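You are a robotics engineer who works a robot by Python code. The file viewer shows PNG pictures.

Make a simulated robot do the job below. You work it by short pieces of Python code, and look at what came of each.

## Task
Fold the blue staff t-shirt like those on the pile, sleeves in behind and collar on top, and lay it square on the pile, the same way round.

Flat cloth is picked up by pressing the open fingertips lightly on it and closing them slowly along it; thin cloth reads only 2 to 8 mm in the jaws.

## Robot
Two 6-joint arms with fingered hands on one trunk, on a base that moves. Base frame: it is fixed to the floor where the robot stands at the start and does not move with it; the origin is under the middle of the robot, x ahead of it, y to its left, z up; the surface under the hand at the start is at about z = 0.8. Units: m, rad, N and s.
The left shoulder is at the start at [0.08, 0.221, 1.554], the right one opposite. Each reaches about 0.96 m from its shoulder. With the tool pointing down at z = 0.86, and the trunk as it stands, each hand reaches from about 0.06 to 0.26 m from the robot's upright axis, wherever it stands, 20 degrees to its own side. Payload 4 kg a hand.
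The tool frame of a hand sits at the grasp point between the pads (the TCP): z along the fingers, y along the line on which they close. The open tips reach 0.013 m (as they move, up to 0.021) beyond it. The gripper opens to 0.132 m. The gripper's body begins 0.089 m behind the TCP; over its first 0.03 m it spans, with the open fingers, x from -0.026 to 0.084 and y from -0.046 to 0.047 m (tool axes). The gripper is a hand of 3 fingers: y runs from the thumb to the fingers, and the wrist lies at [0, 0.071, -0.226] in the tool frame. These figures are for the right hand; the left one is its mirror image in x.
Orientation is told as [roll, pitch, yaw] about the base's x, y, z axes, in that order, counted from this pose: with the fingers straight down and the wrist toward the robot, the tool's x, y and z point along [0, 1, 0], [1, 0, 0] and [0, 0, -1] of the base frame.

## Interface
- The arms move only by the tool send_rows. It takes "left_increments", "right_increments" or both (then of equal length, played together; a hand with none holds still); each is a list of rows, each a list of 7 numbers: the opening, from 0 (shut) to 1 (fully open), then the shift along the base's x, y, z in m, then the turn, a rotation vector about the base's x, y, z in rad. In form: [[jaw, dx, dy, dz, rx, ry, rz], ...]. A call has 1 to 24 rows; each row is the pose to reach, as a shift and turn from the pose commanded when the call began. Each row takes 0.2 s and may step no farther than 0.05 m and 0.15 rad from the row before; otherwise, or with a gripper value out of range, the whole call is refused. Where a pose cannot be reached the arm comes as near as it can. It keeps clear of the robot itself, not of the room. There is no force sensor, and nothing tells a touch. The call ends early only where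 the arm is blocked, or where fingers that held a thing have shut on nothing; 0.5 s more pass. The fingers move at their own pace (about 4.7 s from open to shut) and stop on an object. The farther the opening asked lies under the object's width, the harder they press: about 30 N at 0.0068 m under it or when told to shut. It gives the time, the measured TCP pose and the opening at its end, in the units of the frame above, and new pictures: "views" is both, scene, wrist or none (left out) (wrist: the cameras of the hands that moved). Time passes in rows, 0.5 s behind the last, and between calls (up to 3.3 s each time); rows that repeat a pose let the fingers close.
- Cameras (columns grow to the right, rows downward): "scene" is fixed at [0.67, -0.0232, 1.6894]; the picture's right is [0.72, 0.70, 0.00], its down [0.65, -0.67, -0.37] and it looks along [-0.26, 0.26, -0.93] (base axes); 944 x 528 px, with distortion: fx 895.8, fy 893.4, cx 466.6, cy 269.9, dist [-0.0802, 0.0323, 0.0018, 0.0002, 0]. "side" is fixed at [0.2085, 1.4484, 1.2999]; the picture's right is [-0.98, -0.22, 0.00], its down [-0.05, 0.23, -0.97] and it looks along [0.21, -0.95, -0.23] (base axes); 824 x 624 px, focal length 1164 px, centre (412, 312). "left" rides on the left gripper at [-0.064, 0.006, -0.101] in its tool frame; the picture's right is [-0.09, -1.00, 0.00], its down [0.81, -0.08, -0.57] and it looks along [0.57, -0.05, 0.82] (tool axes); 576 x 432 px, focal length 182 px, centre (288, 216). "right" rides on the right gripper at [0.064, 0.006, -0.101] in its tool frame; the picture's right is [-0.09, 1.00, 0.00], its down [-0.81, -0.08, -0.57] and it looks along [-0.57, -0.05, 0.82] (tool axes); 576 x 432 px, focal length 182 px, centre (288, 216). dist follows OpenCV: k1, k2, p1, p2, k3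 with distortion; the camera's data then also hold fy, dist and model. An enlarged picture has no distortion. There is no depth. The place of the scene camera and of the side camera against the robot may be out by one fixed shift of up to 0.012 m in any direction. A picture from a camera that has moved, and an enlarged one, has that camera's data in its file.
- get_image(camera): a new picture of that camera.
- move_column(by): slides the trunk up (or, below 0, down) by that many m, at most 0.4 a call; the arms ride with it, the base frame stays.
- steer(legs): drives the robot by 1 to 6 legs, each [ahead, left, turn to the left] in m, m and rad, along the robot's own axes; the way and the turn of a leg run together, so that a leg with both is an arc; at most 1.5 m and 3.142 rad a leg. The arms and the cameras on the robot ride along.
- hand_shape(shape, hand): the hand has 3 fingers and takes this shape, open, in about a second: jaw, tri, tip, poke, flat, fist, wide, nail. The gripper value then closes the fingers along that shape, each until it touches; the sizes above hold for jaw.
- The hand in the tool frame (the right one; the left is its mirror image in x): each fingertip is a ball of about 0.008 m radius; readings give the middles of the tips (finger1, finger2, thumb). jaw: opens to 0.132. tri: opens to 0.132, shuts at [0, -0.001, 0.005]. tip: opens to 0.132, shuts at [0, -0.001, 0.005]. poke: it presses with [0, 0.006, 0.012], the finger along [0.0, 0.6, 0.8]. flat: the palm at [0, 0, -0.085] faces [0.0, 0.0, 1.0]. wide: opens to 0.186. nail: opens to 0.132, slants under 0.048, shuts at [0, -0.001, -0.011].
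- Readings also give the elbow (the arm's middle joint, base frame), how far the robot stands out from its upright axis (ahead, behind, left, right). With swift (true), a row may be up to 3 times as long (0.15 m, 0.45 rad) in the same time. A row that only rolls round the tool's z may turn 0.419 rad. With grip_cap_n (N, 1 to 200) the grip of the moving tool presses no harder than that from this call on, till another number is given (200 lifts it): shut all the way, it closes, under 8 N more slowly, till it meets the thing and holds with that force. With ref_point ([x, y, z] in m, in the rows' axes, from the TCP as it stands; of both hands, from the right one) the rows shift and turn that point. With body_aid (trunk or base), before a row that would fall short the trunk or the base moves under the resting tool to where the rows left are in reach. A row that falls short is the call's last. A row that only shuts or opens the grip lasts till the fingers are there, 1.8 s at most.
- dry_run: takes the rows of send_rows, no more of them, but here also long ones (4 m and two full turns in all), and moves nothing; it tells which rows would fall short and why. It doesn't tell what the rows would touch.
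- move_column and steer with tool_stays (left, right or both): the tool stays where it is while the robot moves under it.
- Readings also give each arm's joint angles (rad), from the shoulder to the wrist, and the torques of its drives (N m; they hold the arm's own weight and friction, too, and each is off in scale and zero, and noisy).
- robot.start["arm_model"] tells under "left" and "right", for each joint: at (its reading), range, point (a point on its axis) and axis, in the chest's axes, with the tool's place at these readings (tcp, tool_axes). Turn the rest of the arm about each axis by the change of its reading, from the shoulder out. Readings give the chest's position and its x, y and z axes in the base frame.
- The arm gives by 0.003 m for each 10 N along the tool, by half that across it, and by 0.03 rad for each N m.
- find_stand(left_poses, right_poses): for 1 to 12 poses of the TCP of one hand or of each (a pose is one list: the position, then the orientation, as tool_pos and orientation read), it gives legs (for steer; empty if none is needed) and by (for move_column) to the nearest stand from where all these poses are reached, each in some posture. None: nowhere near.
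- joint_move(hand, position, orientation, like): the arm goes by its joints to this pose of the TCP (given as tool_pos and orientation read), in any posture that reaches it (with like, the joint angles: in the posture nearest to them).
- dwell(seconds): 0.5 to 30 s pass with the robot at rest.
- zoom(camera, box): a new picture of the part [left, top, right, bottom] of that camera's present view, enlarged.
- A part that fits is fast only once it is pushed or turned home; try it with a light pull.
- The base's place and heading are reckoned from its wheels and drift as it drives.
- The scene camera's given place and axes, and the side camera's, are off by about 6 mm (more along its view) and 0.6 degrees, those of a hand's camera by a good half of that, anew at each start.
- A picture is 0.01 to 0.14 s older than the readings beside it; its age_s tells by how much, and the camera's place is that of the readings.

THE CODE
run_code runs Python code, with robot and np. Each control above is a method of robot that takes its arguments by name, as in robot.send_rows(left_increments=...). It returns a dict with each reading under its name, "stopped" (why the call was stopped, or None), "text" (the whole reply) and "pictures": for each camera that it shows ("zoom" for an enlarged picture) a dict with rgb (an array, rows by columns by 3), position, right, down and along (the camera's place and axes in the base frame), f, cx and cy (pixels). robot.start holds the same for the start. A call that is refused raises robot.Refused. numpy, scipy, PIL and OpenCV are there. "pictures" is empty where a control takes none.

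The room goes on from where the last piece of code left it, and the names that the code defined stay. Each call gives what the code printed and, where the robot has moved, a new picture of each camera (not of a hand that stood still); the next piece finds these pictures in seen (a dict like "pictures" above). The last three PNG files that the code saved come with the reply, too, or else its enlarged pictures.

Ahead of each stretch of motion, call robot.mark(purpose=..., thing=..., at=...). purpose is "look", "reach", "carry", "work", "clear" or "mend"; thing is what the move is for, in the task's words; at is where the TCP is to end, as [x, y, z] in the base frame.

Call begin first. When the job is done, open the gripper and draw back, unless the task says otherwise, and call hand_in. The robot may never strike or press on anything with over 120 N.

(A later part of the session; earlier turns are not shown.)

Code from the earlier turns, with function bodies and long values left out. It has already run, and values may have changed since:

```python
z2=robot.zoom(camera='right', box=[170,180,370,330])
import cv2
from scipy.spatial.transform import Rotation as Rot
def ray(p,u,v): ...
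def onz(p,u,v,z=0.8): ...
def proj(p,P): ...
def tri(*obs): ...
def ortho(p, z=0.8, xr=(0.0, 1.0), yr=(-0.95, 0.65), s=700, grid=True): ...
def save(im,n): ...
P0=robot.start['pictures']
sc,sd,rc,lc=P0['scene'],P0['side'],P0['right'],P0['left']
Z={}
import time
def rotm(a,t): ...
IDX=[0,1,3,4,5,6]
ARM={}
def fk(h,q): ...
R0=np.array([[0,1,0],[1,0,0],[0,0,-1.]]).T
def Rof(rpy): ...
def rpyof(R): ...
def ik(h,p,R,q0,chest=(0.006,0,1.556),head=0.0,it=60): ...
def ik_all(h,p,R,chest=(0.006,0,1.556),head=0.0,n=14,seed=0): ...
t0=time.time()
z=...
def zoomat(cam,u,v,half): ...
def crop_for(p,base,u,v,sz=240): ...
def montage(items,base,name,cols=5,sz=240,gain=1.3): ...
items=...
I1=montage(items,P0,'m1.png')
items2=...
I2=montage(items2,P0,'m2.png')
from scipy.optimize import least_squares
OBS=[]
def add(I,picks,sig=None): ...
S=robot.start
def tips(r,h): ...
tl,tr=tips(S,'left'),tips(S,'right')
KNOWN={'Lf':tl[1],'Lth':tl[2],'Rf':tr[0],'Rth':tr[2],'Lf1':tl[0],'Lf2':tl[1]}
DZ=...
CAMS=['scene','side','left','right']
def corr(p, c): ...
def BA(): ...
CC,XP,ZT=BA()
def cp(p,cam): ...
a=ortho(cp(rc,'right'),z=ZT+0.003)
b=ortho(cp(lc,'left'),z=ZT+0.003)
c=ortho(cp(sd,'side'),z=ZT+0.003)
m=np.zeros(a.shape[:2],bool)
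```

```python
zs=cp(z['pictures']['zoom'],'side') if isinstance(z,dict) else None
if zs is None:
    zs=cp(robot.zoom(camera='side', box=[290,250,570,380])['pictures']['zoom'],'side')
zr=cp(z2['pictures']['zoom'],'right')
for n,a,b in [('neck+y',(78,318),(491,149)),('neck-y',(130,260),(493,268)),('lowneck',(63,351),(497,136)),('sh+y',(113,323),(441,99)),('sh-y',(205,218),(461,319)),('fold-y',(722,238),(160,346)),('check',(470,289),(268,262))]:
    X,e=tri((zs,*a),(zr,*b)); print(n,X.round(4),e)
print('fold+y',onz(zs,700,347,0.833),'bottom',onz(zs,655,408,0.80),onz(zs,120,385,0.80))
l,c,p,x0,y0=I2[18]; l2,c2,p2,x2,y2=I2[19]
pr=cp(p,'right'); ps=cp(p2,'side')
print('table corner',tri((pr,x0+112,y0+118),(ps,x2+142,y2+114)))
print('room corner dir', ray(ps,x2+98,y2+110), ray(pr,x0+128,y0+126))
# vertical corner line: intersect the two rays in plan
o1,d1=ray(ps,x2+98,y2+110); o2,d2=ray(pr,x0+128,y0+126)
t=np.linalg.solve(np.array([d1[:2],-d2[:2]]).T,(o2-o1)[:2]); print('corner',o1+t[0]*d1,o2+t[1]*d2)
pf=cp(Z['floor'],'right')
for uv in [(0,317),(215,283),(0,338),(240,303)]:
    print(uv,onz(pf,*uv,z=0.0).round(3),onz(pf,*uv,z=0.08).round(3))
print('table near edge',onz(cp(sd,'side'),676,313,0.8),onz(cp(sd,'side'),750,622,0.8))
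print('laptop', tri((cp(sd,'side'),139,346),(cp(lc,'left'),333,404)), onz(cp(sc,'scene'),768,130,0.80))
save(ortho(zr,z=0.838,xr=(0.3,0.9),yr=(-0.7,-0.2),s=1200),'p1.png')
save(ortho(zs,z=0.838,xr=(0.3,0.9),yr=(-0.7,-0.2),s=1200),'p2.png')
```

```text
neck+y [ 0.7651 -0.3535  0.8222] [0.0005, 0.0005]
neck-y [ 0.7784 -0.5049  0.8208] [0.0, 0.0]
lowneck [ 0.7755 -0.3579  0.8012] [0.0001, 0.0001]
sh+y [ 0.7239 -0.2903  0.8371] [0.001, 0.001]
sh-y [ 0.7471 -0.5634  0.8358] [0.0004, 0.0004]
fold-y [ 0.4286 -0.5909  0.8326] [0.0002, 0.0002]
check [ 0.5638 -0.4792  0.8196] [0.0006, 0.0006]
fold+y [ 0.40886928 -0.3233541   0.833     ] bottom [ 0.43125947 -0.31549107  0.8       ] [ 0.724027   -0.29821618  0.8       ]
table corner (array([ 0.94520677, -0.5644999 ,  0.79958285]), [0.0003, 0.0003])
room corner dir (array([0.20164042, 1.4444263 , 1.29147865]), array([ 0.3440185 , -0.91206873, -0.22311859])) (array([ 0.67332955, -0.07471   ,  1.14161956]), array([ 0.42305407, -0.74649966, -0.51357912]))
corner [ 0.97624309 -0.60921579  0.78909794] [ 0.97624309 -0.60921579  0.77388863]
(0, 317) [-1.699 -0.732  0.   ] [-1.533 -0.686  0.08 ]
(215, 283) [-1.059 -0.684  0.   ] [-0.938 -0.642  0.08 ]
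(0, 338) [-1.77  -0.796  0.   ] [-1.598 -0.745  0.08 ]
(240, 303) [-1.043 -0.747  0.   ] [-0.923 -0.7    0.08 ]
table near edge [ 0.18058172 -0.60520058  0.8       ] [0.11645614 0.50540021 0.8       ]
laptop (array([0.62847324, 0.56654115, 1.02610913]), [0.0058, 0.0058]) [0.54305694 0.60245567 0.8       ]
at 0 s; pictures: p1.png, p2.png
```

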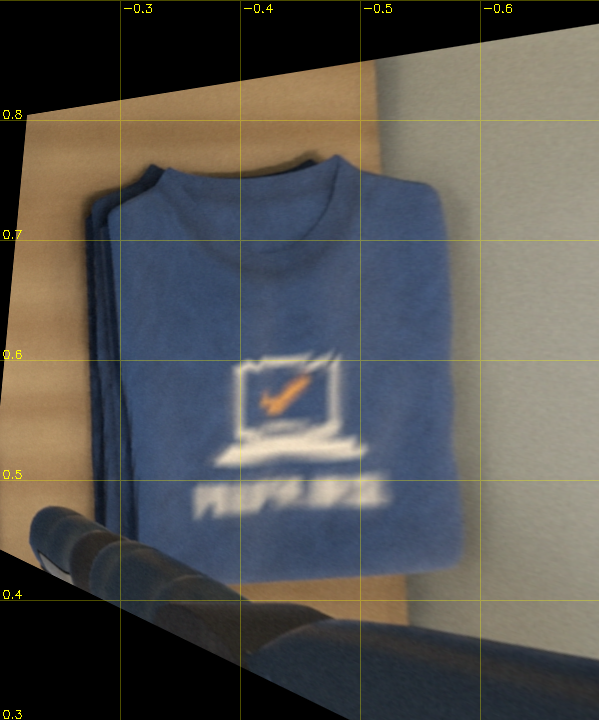

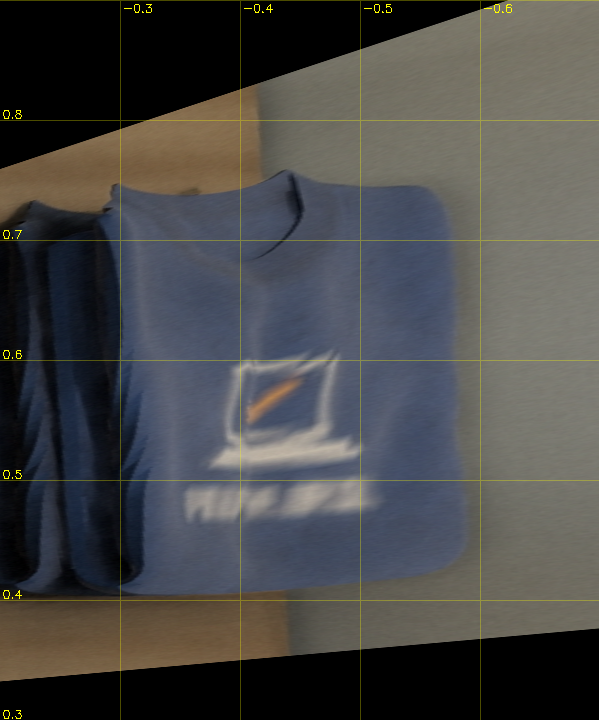

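```python
def pitch_range(h,p,yaw,chest,q0s=None,mg0=0.04):
    ok=[]
    for pit in np.arange(0.4,-1.9,-0.1):
        R=Rot.from_euler('y',pit).as_matrix()@Rof([0,0,yaw])
        sg=1 if h=='left' else -1
        for q0 in ([0,0.3,1.3,0,-1.5,0],) if abs(yaw)<1 else ([0.3*1,0.3,1.3,0,-0.8,2.6],[0.3,0.3,1.3,0,-0.8,-2.6]):
            q,e,mg,_=ik(h,p,R,q0,chest,it=40)
            if e<5e-4 and mg>mg0: ok.append(round(pit,1)); break
    return (max(ok),min(ok)) if ok else None
print('vertical, yaw 0, lateral offset 0.11: margin by chest height')
for cz in (1.59,1.556,1.52,1.48,1.44):
    s=''
    for x in (0.3,0.35,0.4,0.45,0.5,0.55,0.6):
        q,e,mg,_=ik('left',(x,0.33,0.812),Rof([0,0,0]),[0,0.3,1.0,0,-1.5,0],(0.006,0,cz))
        s+=' %5.2f'%mg if e<5e-4 else '   -- '
    print(cz,s)
for off in (0.11,):
  for yaw in (0,np.pi):
    print('yaw',yaw,'off',off)
    for zz in (1.35,1.2,1.08,0.95,0.82):
        print('  z',zz,[(x,pitch_range('left',(x,0.221+off,zz),yaw,(0.006,0,1.556))) for x in (0.35,0.45,0.55,0.65,0.75)])
```

```text
vertical, yaw 0, lateral offset 0.11: margin by chest height
1.59   0.19  0.20  0.24  0.37   --    --    -- 
1.556   0.09  0.08  0.11  0.17  0.27   --    -- 
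1.52    --    --    --   0.03  0.12   --    -- 
1.48    --    --    --    --    --   0.10   -- 
1.44    --    --    --    --    --    --    -- 
yaw 0 off 0.11
  z 1.35 [(0.35, None), (0.45, None), (0.55, (np.float64(-1.4), np.float64(-1.8))), (0.65, (np.float64(-1.3), np.float64(-1.8))), (0.75, (np.float64(-1.2), np.float64(-1.8)))]
  z 1.2 [(0.35, (np.float64(-1.5), np.float64(-1.8))), (0.45, (np.float64(-1.1), np.float64(-1.8))), (0.55, (np.float64(-1.1), np.float64(-1.8))), (0.65, (np.float64(-1.0), np.float64(-1.8))), (0.75, (np.float64(-0.9), np.float64(-1.8)))]
  z 1.08 [(0.35, (np.float64(-0.8), np.float64(-1.8))), (0.45, (np.float64(-0.8), np.float64(-1.8))), (0.55, (np.float64(-0.8), np.float64(-1.8))), (0.65, (np.float64(-0.7), np.float64(-1.8))), (0.75, (np.float64(-0.3), np.float64(-1.8)))]
  z 0.95 [(0.35, (np.float64(-0.4), np.float64(-1.8))), (0.45, (np.float64(-0.5), np.float64(-1.8))), (0.55, (np.float64(-0.4), np.float64(-1.8))), (0.65, (np.float64(-0.2), np.float64(-1.8))), (0.75, (np.float64(-0.6), np.float64(-1.7)))]
  z 0.82 [(0.35, (np.float64(0.0), np.float64(-1.7))), (0.45, (np.float64(0.1), np.float64(-1.7))), (0.55, (np.float64(-0.2), np.float64(-1.6))), (0.65, (np.float64(-0.6), np.float64(-1.3))), (0.75, None)]
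yaw 3.141592653589793 off 0.11
  z 1.35 [(0.35, (np.float64(-1.6), np.float64(-1.8))), (0.45, (np.float64(-1.4), np.float64(-1.8))), (0.55, (np.float64(-0.7), np.float64(-1.8))), (0.65, (np.float64(-0.8), np.float64(-1.8))), (0.75, (np.float64(-0.7), np.float64(-1.8)))]
  z 1.2 [(0.35, (np.float64(-0.9), np.float64(-1.8))), (0.45, (np.float64(0.1), np.float64(-1.8))), (0.55, (np.float64(0.3), np.float64(-1.8))), (0.65, (np.float64(-0.2), np.float64(-1.8))), (0.75, (np.float64(-0.2), np.float64(-1.8)))]
  z 1.08 [(0.35, (np.float64(0.4), np.float64(-1.8))), (0.45, (np.float64(0.4), np.float64(-1.8))), (0.55, (np.float64(0.4), np.float64(-1.8))), (0.65, (np.float64(0.4), np.float64(-1.8))), (0.75, (np.float64(0.3), np.float64(-1.6)))]
  z 0.95 [(0.35, (np.float64(0.4), np.float64(-1.5))), (0.45, (np.float64(0.4), np.float64(-1.6))), (0.55, (np.float64(0.4), np.float64(-1.5))), (0.65, (np.float64(0.4), np.float64(-1.3))), (0.75, (np.float64(0.0), np.float64(-1.0)))]
  z 0.82 [(0.35, (np.float64(0.4), np.float64(-1.1))), (0.45, (np.float64(0.4), np.float64(-1.1))), (0.55, (np.float64(0.4), np.float64(-0.9))), (0.65, (np.float64(0.0), np.float64(-0.7))), (0.75, None)]
at 0 s; pictures: none, as the robot has not moved
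```

```python
from scipy.interpolate import PchipInterpolator
from scipy.spatial.transform import RotationSpline, Slerp
hemM=(XP['hemN']+XP['hemF'])/2; neckM=(XP['neckN']+XP['neckF'])/2
eu=(neckM-hemM); eu[2]=0; LEN=np.linalg.norm(eu); eu/=LEN; ew=np.array([eu[1],-eu[0],0]); YAW=np.arctan2(ew[1],ew[0])
print('len',LEN,'yaw',np.degrees(YAW))
def sh(u,w,z=0.8): p=neckM-eu*u+ew*w; p[2]=z; return p
for k,v in XP.items(): print(k,round(float((neckM-v)@eu),4),round(float((v-neckM)@ew),4))
for uv in [(450,569),(480,566),(520,562),(563,559)]:
    v=onz(cp(sd,'side'),*uv,0.802); print('shoulder edge',round(float((neckM-v)@eu),4),round(float((v-neckM)@ew),4))
def Rh(yaw,pit,roll=0.0):
    return Rot.from_euler('z',yaw).as_matrix()@Rot.from_euler('y',pit).as_matrix()@Rot.from_euler('x',roll).as_matrix()@R0
CMD={h:[np.array(S[h+'_tool_pos'],float),Rof(S[h+'_orientation']),1.0] for h in('left','right')}
LAST=S
def resync(r,hs=('left','right')):
    for h in hs: CMD[h][0]=np.array(r[h+'_tool_pos'],float); CMD[h][1]=Rof(r[h+'_orientation'])
def ease(n,a=0.25):
    t=np.linspace(0,1,400); v=np.minimum(1,np.minimum(t,1-t)/a+0.02); s=np.cumsum(v); s=(s-s[0])/(s[-1]-s[0])
    return np.interp(np.arange(1,n+1)/n,t,s)
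def path(h,way,n,ts=None,a=0.25,jaw=None):
    # way: list of (pos,R); returns n absolute poses
    P=np.array([CMD[h][0]]+[w[0] for w in way]); Rs=Rot.from_matrix([CMD[h][1]]+[w[1] for w in way])
    if ts is None:
        d=np.linalg.norm(np.diff(P,axis=0),axis=1)+0.1*(Rs[1:]*Rs[:-1].inv()).magnitude()+1e-6; ts=np.r_[0,np.cumsum(d)]/d.sum()
    s=np.clip(ease(n,a),0,ts[-1]); pp=PchipInterpolator(ts,P)(s); rr=Slerp(ts,Rs)(s).as_matrix()
    j=CMD[h][2] if jaw is None else jaw
    js=np.full(n,j) if np.isscalar(j) else np.array(j)
    return [(pp[i],rr[i],float(js[i])) for i in range(n)]
def torows(h,ps):
    return [[p[2],*map(float,p[0]-CMD[h][0]),*map(float,Rot.from_matrix(p[1]@CMD[h][1].T).as_rotvec())] for p in ps]
def check(h,ps,r=None,chest=None,head=None,q0=None,show=True):
    r=r or LAST; q=np.array(r[h+'_joint angles'])[IDX] if q0 is None else q0
    chest=r['chest position'] if chest is None else chest; head=np.arctan2(r['chest axes'][0][1],r['chest axes'][0][0]) if head is None else head
    out=[];Q=[]
    for p in ps:
        q,e,mg,pts=ik(h,p[0],p[1],q,chest,head); out.append('%.2f'%mg if e<5e-4 else 'X%.3f'%e); Q.append((q,pts))
    if show: print(h,' '.join(out))
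    return Q
def brief(r):
    print('t',r['time_s'],'stopped',r['stopped'],'chest',r['chest position'],'base',r['robot x, y, heading'])
    for h in('left','right'):
        print(h,r[h+'_tool_pos'],r[h+'_orientation'],'gap',r[h+'_finger_gap'],'err',np.round(np.array(r[h+'_tool_pos'])-CMD[h][0],4))
        print('   tips',r[h+'_fingertips'],'\n   q',r[h+'_joint angles'],'tau',r[h+'_joint torques'])
def go(L=None,R=None,dry=False,**kw):
    global LAST
    a={}
    if L: a['left_increments']=torows('left',L)
    if R: a['right_increments']=torows('right',R)
    if dry:
        r=robot.dry_run(**a); print(r['text']); return r
    r=robot.send_rows(**a,**kw)
    for h,ps in(('left',L),('right',R)):
        if ps: CMD[h]=[ps[-1][0].copy(),ps[-1][1].copy(),ps[-1][2]]
    LAST=r; brief(r)
    if r['stopped']: print(r['text'])
    return r
WF=0.1375
GL=sh(0.052,-WF); GR=sh(LEN-0.024,-WF); print(GL,GR)
up=lambda p,z: np.array([p[0],p[1],z])
Lp=path('left',[((0.52,0.36,0.95),Rh(YAW/2,-0.42)),(up(GL,0.87)+[0.03,-0.01,0],Rh(YAW,-0.1)),(up(GL,0.838),Rh(YAW,0))],18,jaw=0.45)
Rp=path('right',[((0.60,-0.155,0.96),Rh(YAW/2,-0.3)),((0.49,-0.18,0.885),Rh(YAW,-0.15)),(up(GR,0.838),Rh(YAW,0))],18,jaw=0.45)
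check('left',Lp); check('right',Rp); go(Lp,Rp,dry=True)
save(ortho(cp(sc,'scene'),z=0.0,xr=(-0.9,0.5),yr=(-0.6,1.2),s=450),'floor.png')
```

```text
len 0.7030639818006638 yaw 3.590629237955684
baseL 0.263 -0.0684
baseR 0.2637 0.0691
hemF 0.7045 0.2492
hemN 0.7016 -0.2492
neckF 0.0003 0.0767
neckN -0.0003 -0.0767
pitF 0.2891 0.2516
pitN 0.2873 -0.2498
scrTL 0.1796 -0.0459
scrTR 0.18 0.0464
slFlow 0.3094 0.2983
slFtip 0.1734 0.3824
slNlow 0.3063 -0.2969
slNtip 0.1716 -0.3802
shoulder edge 0.0231 -0.105
shoulder edge 0.0336 -0.1319
shoulder edge 0.0478 -0.1682
shoulder edge 0.0606 -0.208
[0.35240134 0.43628805 0.8       ] [ 0.39167265 -0.189545    0.8       ]
left 0.13 0.11 0.09 0.07 0.05 0.04 0.04 0.05 0.07 0.05 0.03 0.02 0.02 0.03 0.05 0.06 0.07 0.08
right X0.001 X0.018 X0.033 X0.035 X0.027 X0.011 0.01 0.01 0.00 0.00 0.00 X0.001 X0.003 X0.005 X0.006 X0.007 X0.008 X0.008
right hand would fall short: row 2, 3, 4, 5, 6, 7, 8, 9, 10, 11, 12, 13, 14, 15, 16, 17, 18 (row 2: joint 5 at its end (1 is at the shoulder); short by 0.008 m and 0.035 rad; no clear posture reaches the last pose from here; it does with the base 0.0 m ahead and 0.1 to the left; it does with the tool turned by [0.192, -0.175, 0.0] rad about the base axes; with body_aid the robot looks for a place from which the rows are in reach)
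left fingertips at the last pose, as now bent (base frame): [[0.426, 0.429, 0.833], [0.424, 0.453, 0.833], [0.276, 0.431, 0.834]]
right fingertips at the last pose, as now bent (base frame): [[0.461, -0.174, 0.834], [0.463, -0.197, 0.834], [0.313, -0.195, 0.835]]
at 0 s; pictures: scene, side, floor.png
```

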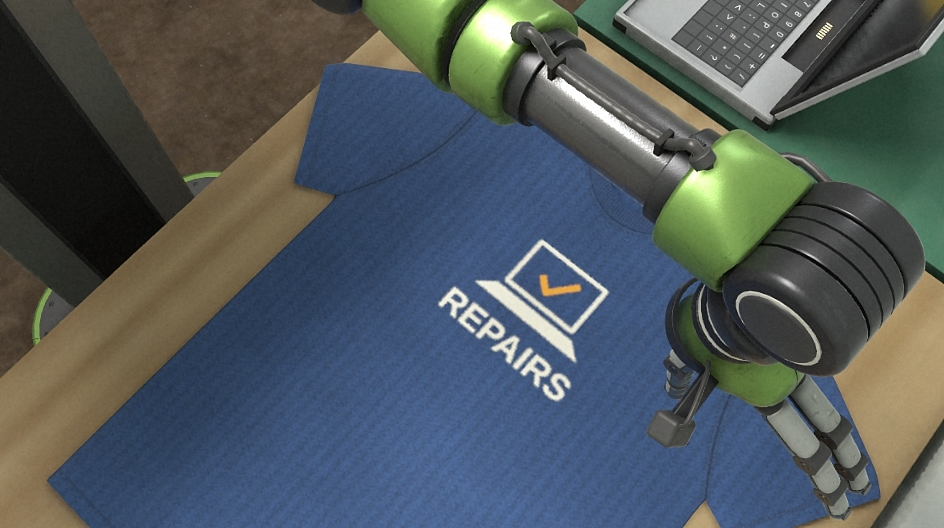

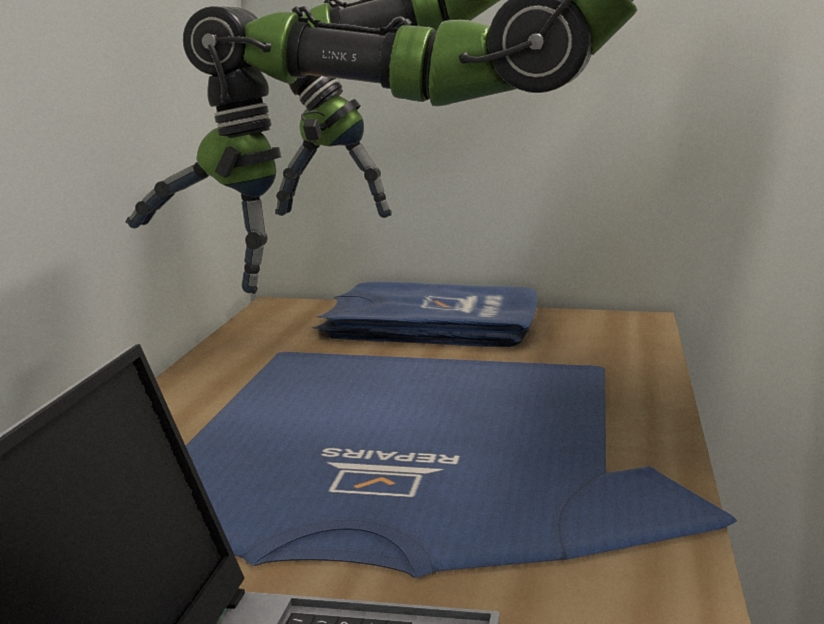

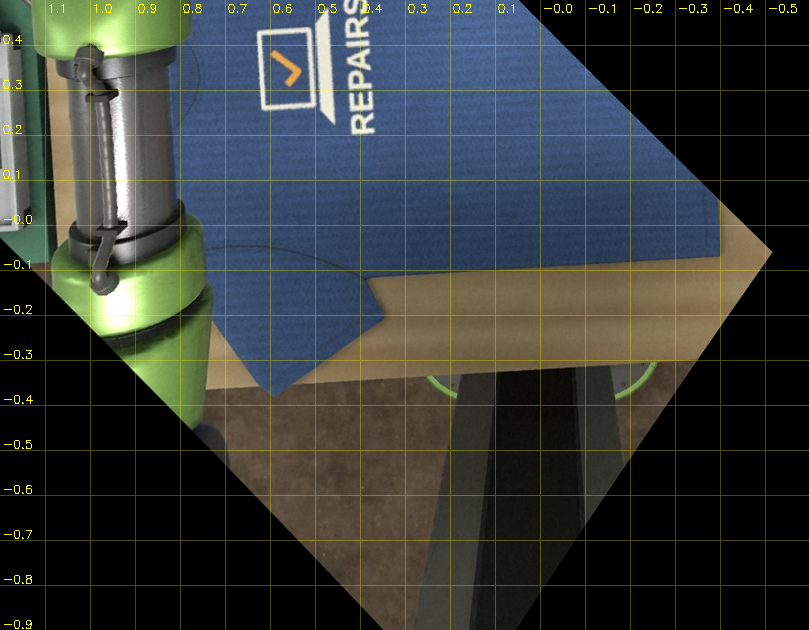

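```python
def chest_of(bx,by,hd,cz): return np.array([bx+0.005*np.cos(hd),by+0.005*np.sin(hd),cz])
def prange(h,p,yaw,chest,head,mg0=0.05):
    ok=[]
    for pit in np.arange(0.2,-1.9,-0.1):
        q,e,mg,_=ik(h,p,Rh(yaw,pit),[0,0.3,1.3,0,-1.5,0],chest,head,it=40)
        if e<5e-4 and mg>mg0: ok.append(round(float(pit),1))
    return (max(ok),min(ok)) if ok else None
for (bx,by,hd,cz) in [(0,0,-0.005,1.588),(-0.06,0.12,YAW,1.556),(-0.10,0.12,YAW,1.556)]:
    ch=chest_of(bx,by,hd,cz); print('stand',bx,by,hd,cz)
    for h,G in(('left',GL),('right',GR)):
        print(' ',h,'grasp',[round(ik(h,up(G,zz),Rh(YAW,0),[0,0.3,1.0,0,-1.5,0],ch,hd)[2],2) for zz in(0.812,0.84)],round(ik(h,up(G,0.812),Rh(YAW,0),[0,0.3,1.0,0,-1.5,0],ch,hd)[1],4))
        x0=(G-ch)@ew
        for xr,zz in [(0.5,1.35),(0.55,1.35),(0.6,1.35),(0.8,1.08),(0.85,1.08),(0.52,0.815),(0.57,0.815)]:
            print('     ',xr,zz,prange(h,up(G+ew*(xr-x0),zz),YAW,ch,hd),end='')
        print()
```

```text
stand 0 0 -0.005 1.588
  left grasp [np.float64(0.29), np.float64(0.18)] 0.0
      0.5 1.35 (-1.4, -1.8)      0.55 1.35 (-1.4, -1.8)      0.6 1.35 (-1.3, -1.8)      0.8 1.08 (-0.7, -1.8)      0.85 1.08 (-1.0, -1.6)      0.52 0.815 (-0.3, -1.3)      0.57 0.815 (-0.5, -1.2)
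  right grasp [np.float64(0.19), np.float64(0.08)] 0.0
      0.5 1.35 (-1.8, -1.8)      0.55 1.35 (-1.3, -1.8)      0.6 1.35 (-1.3, -1.8)      0.8 1.08 (-0.7, -1.8)      0.85 1.08 (-1.0, -1.6)      0.52 0.815 (-0.3, -1.4)      0.57 0.815 (-0.5, -1.3)
stand -0.06 0.12 0.06266830242070164 1.556
  left grasp [np.float64(0.12), np.float64(0.01)] 0.0001
      0.5 1.35 None      0.55 1.35 (-1.7, -1.8)      0.6 1.35 (-1.4, -1.8)      0.8 1.08 (-0.6, -1.8)      0.85 1.08 (-0.8, -1.8)      0.52 0.815 (-0.1, -1.6)      0.57 0.815 (-0.3, -1.5)
  right grasp [np.float64(0.15), np.float64(0.04)] 0.0
      0.5 1.35 None      0.55 1.35 (-1.4, -1.8)      0.6 1.35 (-1.4, -1.8)      0.8 1.08 (-0.6, -1.8)      0.85 1.08 (-0.9, -1.8)      0.52 0.815 (-0.1, -1.6)      0.57 0.815 (-0.3, -1.5)
stand -0.1 0.12 0.06266830242070164 1.556
  left grasp [np.float64(0.19), np.float64(0.07)] 0.0
      0.5 1.35 None      0.55 1.35 (-1.7, -1.8)      0.6 1.35 (-1.4, -1.8)      0.8 1.08 (-0.6, -1.8)      0.85 1.08 (-0.8, -1.8)      0.52 0.815 (-0.1, -1.6)      0.57 0.815 (-0.3, -1.5)
  right grasp [np.float64(0.24), np.float64(0.1)] 0.0
      0.5 1.35 None      0.55 1.35 (-1.4, -1.8)      0.6 1.35 (-1.4, -1.8)      0.8 1.08 (-0.6, -1.8)      0.85 1.08 (-0.9, -1.8)      0.52 0.815 (-0.1, -1.6)      0.57 0.815 (-0.3, -1.5)
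at 0 s; pictures: none, as the robot has not moved
```

```python
robot.mark(purpose='reach',thing='blue staff t-shirt',at=[round(float(v),3) for v in up(GL,0.836)])
r=robot.move_column(by=0.03); LAST=r; resync(r); brief(r)
Lp=path('left',[((0.53,0.35,0.97),Rh(YAW/2,-0.48)),(up(GL,0.875)+[0.04,-0.012,0],Rh(YAW,-0.12)),(up(GL,0.836),Rh(YAW,0))],18,jaw=0.45)
Rp=path('right',[((0.645,-0.145,1.03),Rh(0.01,-0.32)),((0.57,-0.16,0.96),Rh(YAW/2,-0.42)),((0.45,-0.18,0.875),Rh(YAW,-0.15)),(up(GR,0.836),Rh(YAW,0))],18,jaw=0.45)
check('left',Lp); check('right',Rp); d=go(Lp,Rp,dry=True)
```

```text
t 1.2 stopped None chest [0.0068, 0.0004, 1.586] base [0.0015, -0.0003, -0.005]
left [0.7288, 0.2213, 1.0725] [0.0, -0.497, 0.0] gap 0.1318 err [0. 0. 0.]
   tips [[-0.012, 0.0742, 0.0057], [0.0114, 0.0737, 0.0046], [-0.0006, -0.075, 0.004]] 
   q [0.0, 0.637, 0.0, 1.045, 0.0, -1.878, 0.0] tau [-0.28, 19.55, -0.29, 7.48, -0.05, 0.03, -0.05]
right [0.6691, -0.1375, 1.0712] [0.0, 0.005, 0.0] gap 0.1318 err [0. 0. 0.]
   tips [[0.0119, 0.0741, 0.0053], [-0.0123, 0.074, 0.005], [-0.0002, -0.0749, 0.0038]] 
   q [-0.126, 1.014, 0.0, 0.309, 0.091, -2.018, 0.136] tau [0.88, 20.15, -0.38, 3.36, -0.06, -0.69, 0.05]
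left 0.13 0.12 0.10 0.08 0.08 0.09 0.11 0.13 0.15 0.13 0.11 0.11 0.11 0.13 0.15 0.17 0.18 0.19
right 0.01 X0.028 X0.035 X0.022 0.00 0.04 0.09 0.14 0.13 0.12 0.11 0.10 0.09 0.09 0.09 0.09 0.09 0.09
right hand would fall short: row 2, 3, 4, 5, 6, 7, 8, 9, 10, 11, 12, 13, 14, 15, 16, 17, 18 (row 2: joint 5 at its end (1 is at the shoulder); short by 0.007 m and 0.052 rad; another posture of the arm reaches the last pose; with body_aid the robot looks for a place from which the rows are in reach)
left fingertips at the last pose, as now bent (base frame): [[0.425, 0.429, 0.832], [0.424, 0.453, 0.832], [0.276, 0.431, 0.832]]
right fingertips at the last pose, as now bent (base frame): [[0.461, -0.173, 0.832], [0.462, -0.197, 0.832], [0.313, -0.195, 0.833]]
at 1 s; pictures: scene, right, left, side
```

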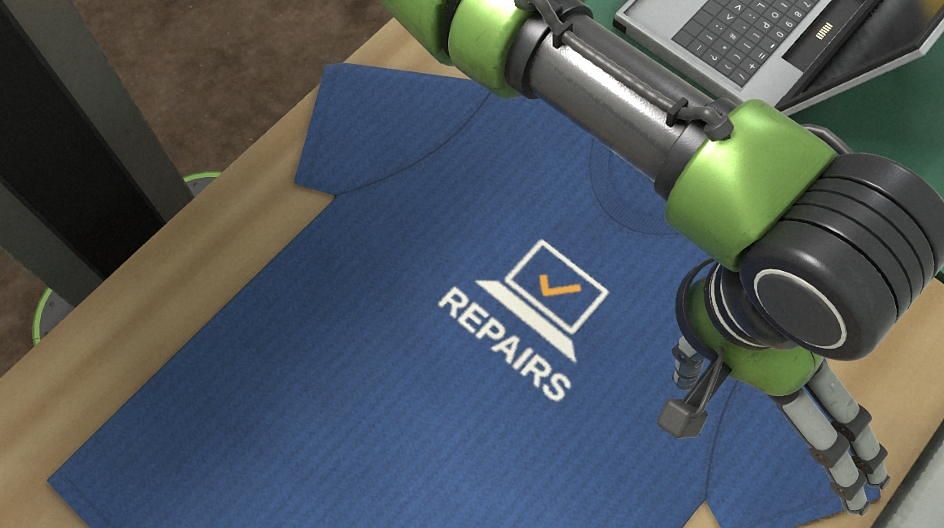

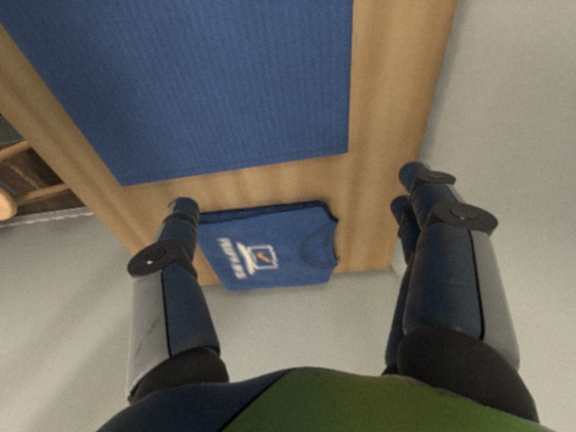

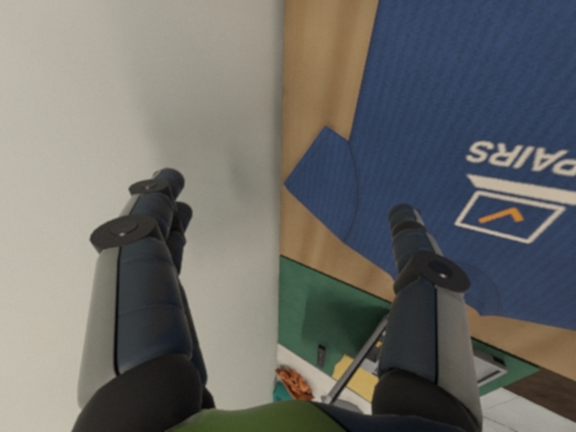

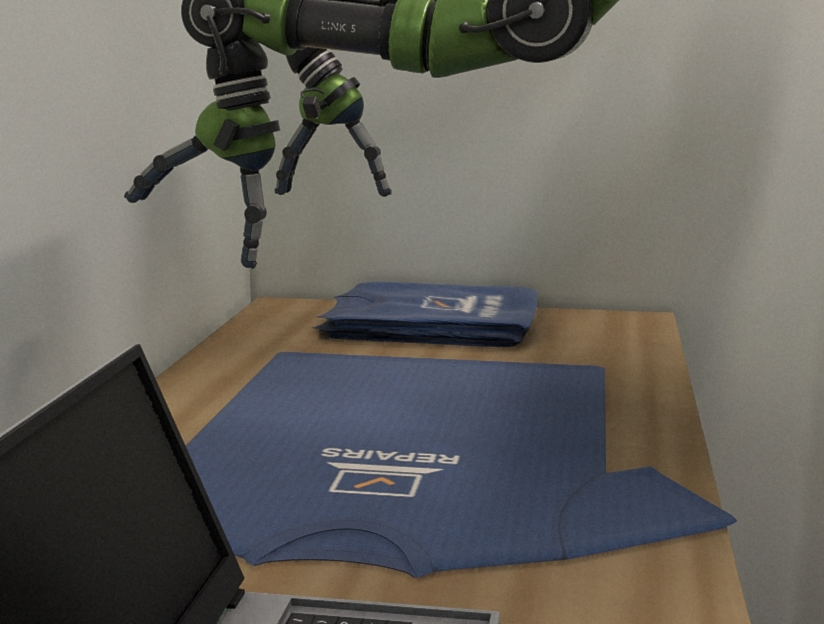

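```python
def headof(r): return np.arctan2(r['chest axes'][0][1],r['chest axes'][0][0])
def fkw(h,q,chest,head):
    P,R,pts,_=fk(h,q); C=rotm([0,0,1],head); return C@P+np.array(chest),C@R
def jpath(h,way,n,jaw=None,a=0.25,r=None,ts=None,bump=None):
    r=r or LAST; ch=r['chest position']; hd=headof(r)
    q=np.array(r[h+'_joint angles'])[IDX]; Q=[q.copy()]; E=[]
    P,R=fkw(h,q,ch,hd); E.append(np.r_[CMD[h][0]-P,Rot.from_matrix(CMD[h][1]@R.T).as_rotvec()])
    for w in way:
        q,e,mg,_=ik(h,w[0],w[1],q if len(w)<3 else w[2],ch,hd,it=150); assert e<1e-3,(h,w[0],e); Q.append(q.copy()); E.append(np.zeros(6))
    Q=np.array(Q)
    if ts is None: d=np.linalg.norm(np.diff(Q,axis=0),axis=1)+1e-6; ts=np.r_[0,np.cumsum(d)]/d.sum()
    s=np.clip(ease(n,a),0,ts[-1]); qs=PchipInterpolator(ts,Q)(s); es=PchipInterpolator(ts,np.array(E))(s)
    if bump is not None: qs=qs+np.outer(np.sin(np.pi*s),bump)
    j=CMD[h][2] if jaw is None else jaw; js=np.full(n,j) if np.isscalar(j) else np.array(jaw)
    out=[]
    for i in range(n):
        P,R=fkw(h,qs[i],ch,hd); out.append((P+es[i,:3],Rot.from_rotvec(es[i,3:]).as_matrix()@R,float(js[i])))
    out[-1]=(np.array(way[-1][0],float),way[-1][1],float(js[-1]))
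    return out
def show(ps):
    for p in ps: print(p[0].round(3),rpyof(p[1]).round(2),round(p[2],2))
Rp=jpath('right',[(up(GR,0.836),Rh(YAW,0))],17,jaw=0.45,bump=np.array([0,0,0,0,0.08,0]))
Lp=jpath('left',[(up(GL,0.836),Rh(YAW,0))],17,jaw=0.45)
show(Rp[::2]); show(Lp[::2])
check('left',Lp); check('right',Rp); d=go(Lp,Rp,dry=True)
if 'short' not in d['text']:
    r=go(Lp,Rp)
```

```text
[ 0.668 -0.138  1.067] [0. 0. 0.] 0.45
[ 0.659 -0.141  1.04 ] [ 0.   -0.02  0.  ] 0.45
[ 0.636 -0.147  0.993] [ 0.   -0.05  0.01] 0.45
[ 0.604 -0.155  0.947] [ 0.01 -0.07  0.02] 0.45
[ 0.561 -0.163  0.908] [ 0.   -0.08  0.03] 0.45
[ 0.51  -0.172  0.876] [ 0.   -0.06  0.04] 0.45
[ 0.452 -0.181  0.852] [ 0.   -0.04  0.05] 0.45
[ 0.408 -0.187  0.839] [ 0.   -0.01  0.06] 0.45
[ 0.392 -0.19   0.836] [0.   0.   0.06] 0.45
[0.726 0.226 1.069] [ 0.   -0.49  0.  ] 0.45
[0.707 0.256 1.046] [ 0.02 -0.46  0.  ] 0.45
[0.665 0.306 1.006] [ 0.05 -0.39  0.01] 0.45
[0.612 0.353 0.964] [ 0.06 -0.32  0.02] 0.45
[0.552 0.39  0.926] [ 0.07 -0.24  0.03] 0.45
[0.488 0.417 0.892] [ 0.06 -0.16  0.04] 0.45
[0.42  0.432 0.862] [ 0.03 -0.08  0.05] 0.45
[0.37  0.436 0.842] [ 0.01 -0.02  0.06] 0.45
[0.352 0.436 0.836] [0.   0.   0.06] 0.45
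left 0.14 0.14 0.14 0.15 0.15 0.15 0.16 0.16 0.16 0.17 0.17 0.18 0.18 0.18 0.19 0.19 0.19
right X0.003 X0.002 X0.001 0.11 0.10 0.11 0.12 0.13 0.13 0.13 0.13 0.12 0.11 0.10 0.09 0.09 0.09
every row is in reach
left fingertips at the last pose, as now bent (base frame): [[0.425, 0.429, 0.832], [0.424, 0.453, 0.832], [0.276, 0.431, 0.832]]
right fingertips at the last pose, as now bent (base frame): [[0.461, -0.173, 0.832], [0.462, -0.197, 0.832], [0.313, -0.195, 0.833]]
t 6.2 stopped None chest [0.0029, 0.0009, 1.586] base [0.0015, -0.0003, -0.005]
left [0.3502, 0.4361, 0.8363] [-0.004, 0.0, 0.061] gap 0.0589 err [-0.0022 -0.0002  0.0003]
   tips [[-0.0123, 0.0366, 0.005], [0.0115, 0.0367, 0.0046], [-0.0005, -0.0388, 0.0038]] 
   q [0.576, 0.164, 0.0, 1.035, -0.33, -1.817, -0.494] tau [-0.12, 10.55, 0.09, 6.63, -0.32, -0.28, -0.15]
right [0.3874, -0.1898, 0.8374] [0.0, -0.002, 0.061] gap 0.0587 err [-0.0043 -0.0003  0.0014]
   tips [[0.0118, 0.0376, 0.0049], [-0.0117, 0.0378, 0.0042], [0.0, -0.0382, 0.0044]] 
   q [-0.093, 0.082, 0.0, 1.145, 0.021, -1.92, 0.031] tau [1.2, 8.29, -0.75, 2.66, -0.2, -0.66, -0.06]
at 6 s; pictures: scene, right, left, side
```

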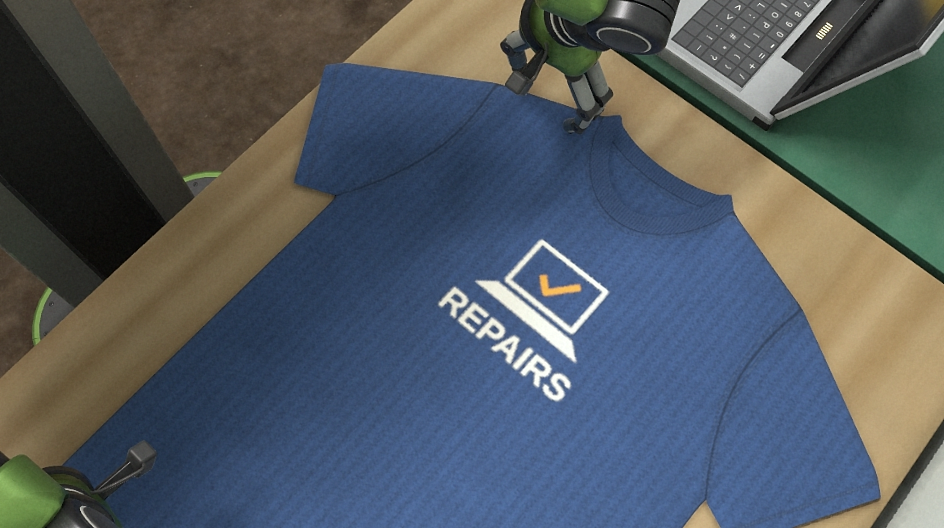

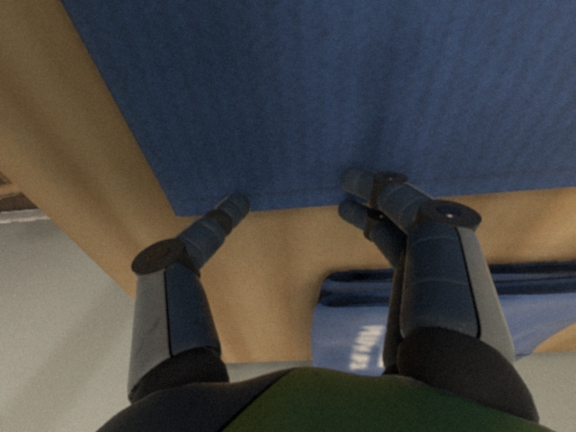

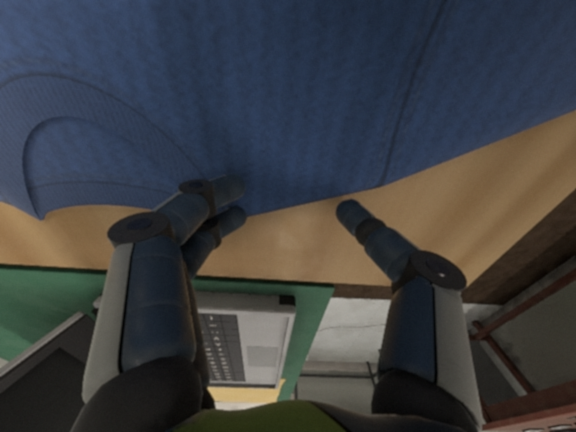

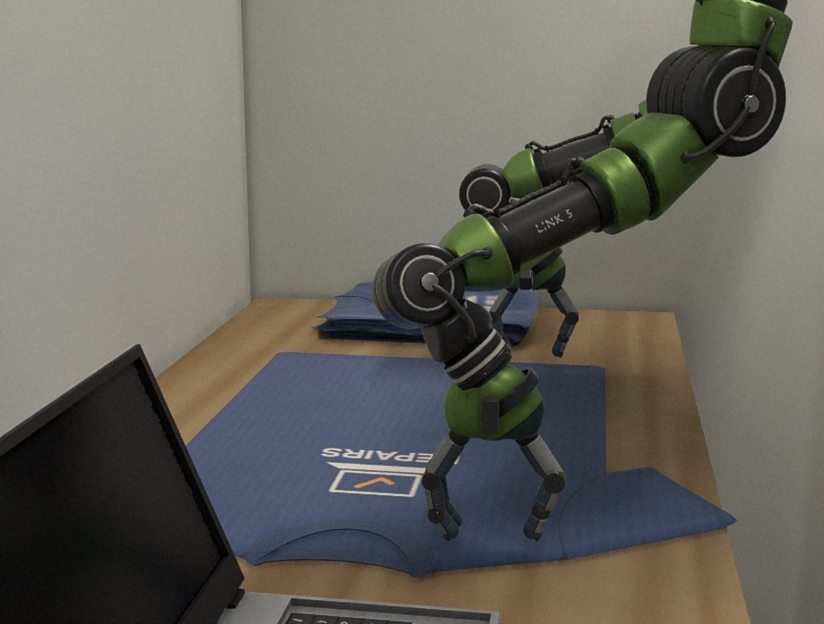

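```python
P1={k:dict(v) for k,v in seen.items()}
I3=montage([('hemN','right',176,215),('neckF','left',42,219),('neckF','scene',731,196),('neckN','scene',620,116),('Lth2','side',533,533),('Rth2','side',559,352)],P1,'m1.png',cols=3)
ims=[]
for h,G in(('left',GL),('right',GR)):
    xr=(G[0]-0.13,G[0]+0.13); yr=(G[1]-0.1,G[1]+0.1); s=2000
    im=ortho(cp(P1[h],h),z=0.804,xr=xr,yr=yr,s=s)
    for t in tips(r,h):
        cv2.circle(im,(int((yr[1]-t[1])*s),int((xr[1]-t[0])*s)),16,(255,0,0),1)
    ims.append(im[:519,:399])
save(np.hstack(ims),'foot.png')
```

```text
at 6 s; pictures: m1.png, foot.png
```

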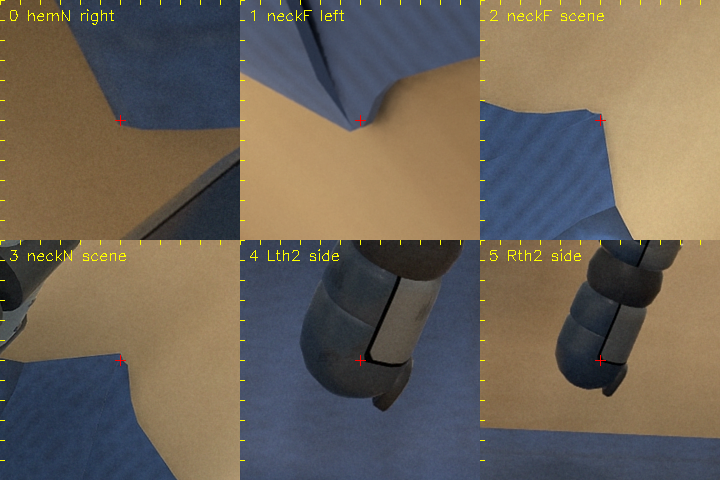

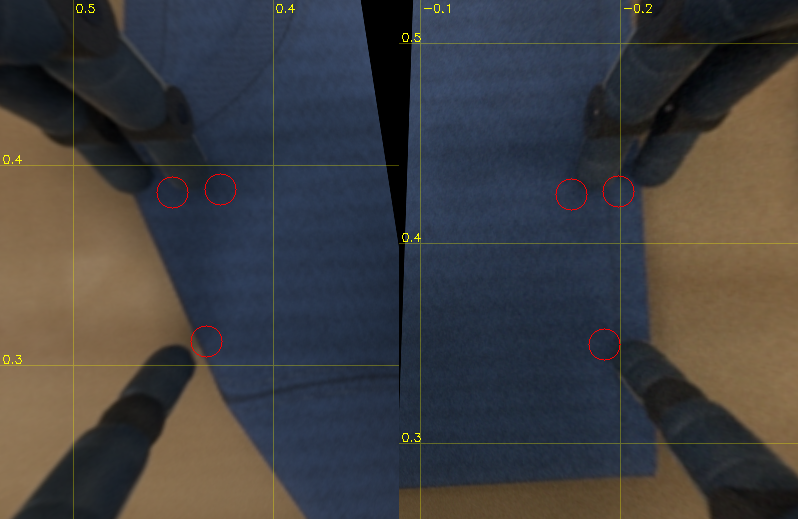

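```python
add(I3,{0:(121,126),1:(113,129),2:(118,113),3:(123,115)},4)
add(I3,{4:(107,103),5:(109,115)},5)
KNOWN['Lth2']=tips(r,'left')[2]; KNOWN['Rth2']=tips(r,'right')[2]
CC,XP,ZT=BA()
GL=sh(0.061,-WF)+[0.002,0,0]; GR=sh(LEN-0.027,-WF)+[0.004,0,0]
robot.mark(purpose='reach',thing='blue staff t-shirt',at=[round(float(v),3) for v in up(GL,0.815)])
Lp=path('left',[(up(GL,0.825),Rh(YAW,0)),(up(GL,ZT+0.015),Rh(YAW,0))],6)
Rp=path('right',[(up(GR,0.824),Rh(YAW,0)),(up(GR,ZT+0.014),Rh(YAW,0))],6)
r=go(Lp,Rp)
```

```text
cost 16.67401036087128 zt 0.7994 +- 0.0008
scene [ 0.0044 -0.0037  0.005   0.0029 -0.0065 -0.0085]
side [ 0.0087  0.0072  0.0026 -0.0078 -0.0004  0.0001]
left [-0.0022 -0.0017  0.005  -0.001   0.0009 -0.0005]
right [-0.0034  0.0015  0.0011 -0.0008  0.0003  0.0011]
baseL [0.4343 0.2296 0.8049]
baseR [0.5715 0.2376 0.8048]
hemF [ 0.7795 -0.1915  0.8028]
hemN [ 0.2816 -0.2196  0.803 ]
neckF [0.5632 0.5015 0.8028]
neckN [0.4093 0.4924 0.8025]
pitF [0.7545 0.2239 0.8024]
pitN [0.2546 0.1938 0.8024]
scrTL [0.4515 0.3141 0.8044]
scrTR [0.5436 0.3194 0.8046]
slFlow [0.8017 0.2067 0.8024]
slFtip [0.877  0.347  0.8024]
slNlow [0.2089 0.1718 0.8024]
slNtip [0.1168 0.3009 0.8025]
[-0.1 -0.  -0.3  0.5  0.6 -0.4 -0.4  0.3 -0.4  0.2  0.  -0.   0.4  0.3
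  0.5 -0.2 -0.   0.2  0.1  0.4 -0.4  0.1 -0.5  0.4  0.   0.   0.1  0.
 -0.7  0.5 -0.7 -0.3 -0.3  0.1 -0.2  0.6 -0.5 -0.4 -0.7 -0.1  0.9  0.
  1.1 -0.3 -0.2 -0.4  0.8  0.1 -0.1 -0.  -0.2 -0.5  0.1 -0.4 -0.5 -0.4
  0.7  0.1  0.4  1.3 -0.1  0.1 -0.8  0.1  0.1 -1.2  0.5  0.3 -0.3 -0.2
  0.2  0.3 -0.4  0.2  0.3 -0.1 -0.5 -0.1 -0.6  0.2  0.7  0.2  0.3 -0.1]
t 8.1 stopped None chest [0.0019, 0.0007, 1.5861] base [0.0015, -0.0003, -0.005]
left [0.3533, 0.4273, 0.8156] [-0.002, -0.003, 0.061] gap 0.0589 err [-0.0017 -0.      0.0012]
   tips [[-0.0123, 0.0366, 0.005], [0.0115, 0.0367, 0.0046], [-0.0005, -0.0388, 0.0038]] 
   q [0.553, 0.197, 0.0, 0.92, -0.311, -1.744, -0.447] tau [-0.49, 9.84, -0.05, 5.47, -0.06, -0.23, -0.12]
right [0.392, -0.187, 0.8164] [-0.002, -0.005, 0.059] gap 0.0589 err [-0.0035 -0.0004  0.003 ]
   tips [[0.0118, 0.0376, 0.0049], [-0.0117, 0.0378, 0.0042], [0.0, -0.0382, 0.0044]] 
   q [-0.099, 0.131, 0.0, 1.011, 0.024, -1.834, 0.038] tau [0.9, 6.42, -0.47, 1.39, 0.16, -0.31, -0.08]
at 8 s; pictures: scene, right, left, side
```

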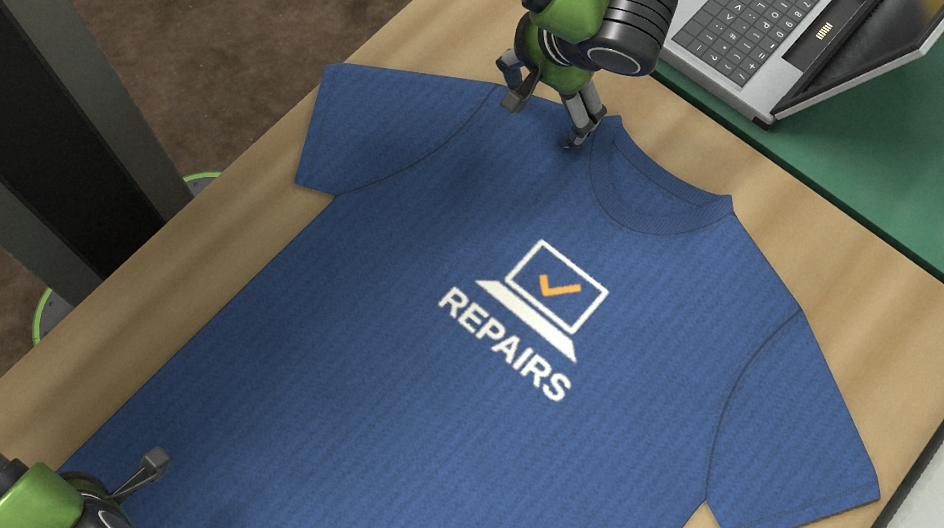

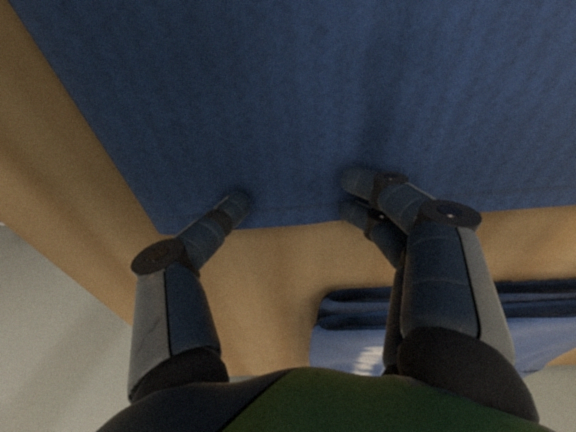

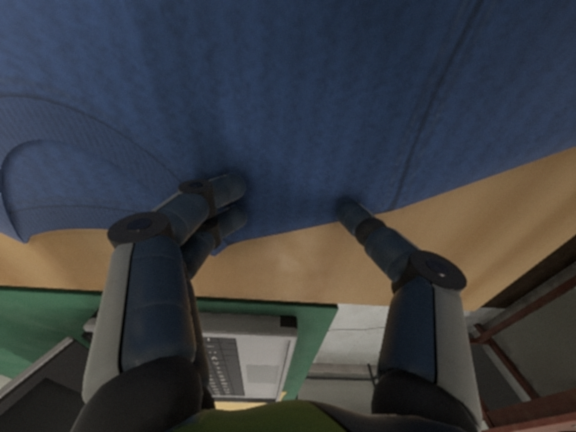

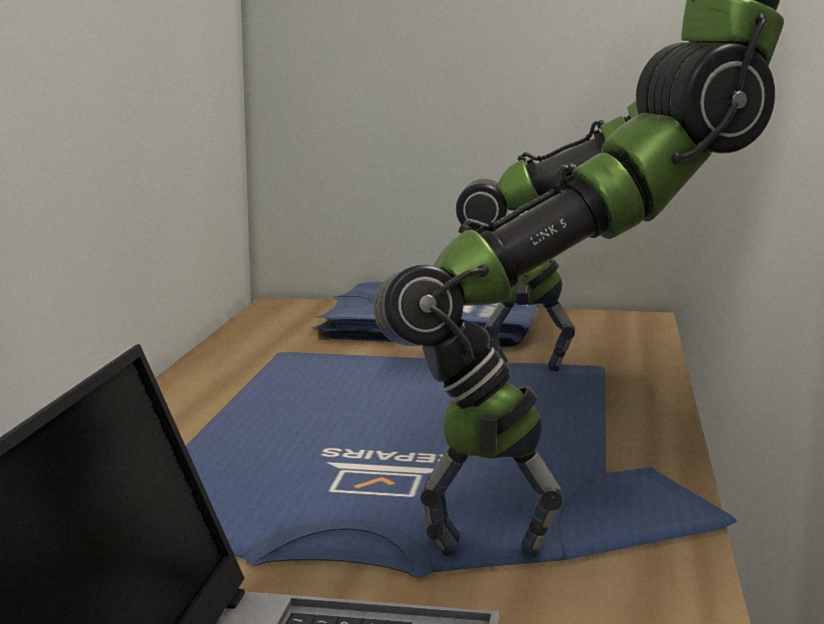

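```python
robot.mark(purpose='work',thing='blue staff t-shirt',at=[round(float(v),3) for v in up(GL,0.815)])
n=15
jw=np.r_[np.linspace(0.45,0,13)[1:],0,0,0]
Lp=[(CMD['left'][0]-[0,0,0.001],CMD['left'][1],float(j)) for j in jw]
Rp=[(CMD['right'][0]-[0,0,0.0003],CMD['right'][1],float(j)) for j in jw]
r=go(Lp,Rp)
a=robot.zoom(camera='left',box=[200,130,380,265]); b=robot.zoom(camera='right',box=[200,130,380,265]); c=robot.zoom(camera='side',box=[400,470,600,600])
```

```text
t 13.8 stopped None chest [0.003, 0.0009, 1.586] base [0.0015, -0.0003, -0.005]
left [0.3535, 0.4269, 0.8144] [-0.003, 0.0, 0.061] gap 0.0083 err [-0.0015 -0.0004  0.001 ]
   tips [[-0.0124, 0.0094, 0.0042], [0.0123, 0.0077, 0.0029], [-0.0001, -0.0071, 0.0011]] 
   q [0.552, 0.199, 0.0, 0.915, -0.309, -1.742, -0.445] tau [0.06, 10.08, -0.18, 5.48, -0.38, -0.39, -0.05]
right [0.3916, -0.1866, 0.8148] [-0.002, -0.003, 0.059] gap 0.0127 err [-0.0039 -0.      0.0017]
   tips [[0.0114, 0.01, 0.0034], [-0.0122, 0.0102, 0.0031], [-0.0001, -0.0091, 0.0008]] 
   q [-0.099, 0.131, 0.0, 1.007, 0.026, -1.831, 0.038] tau [1.0, 6.95, -0.87, 2.0, -0.14, -0.74, -0.01]
at 14 s; pictures: scene, right, left, side, 067_zoom.png, 068_zoom.png, 069_zoom.png
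```

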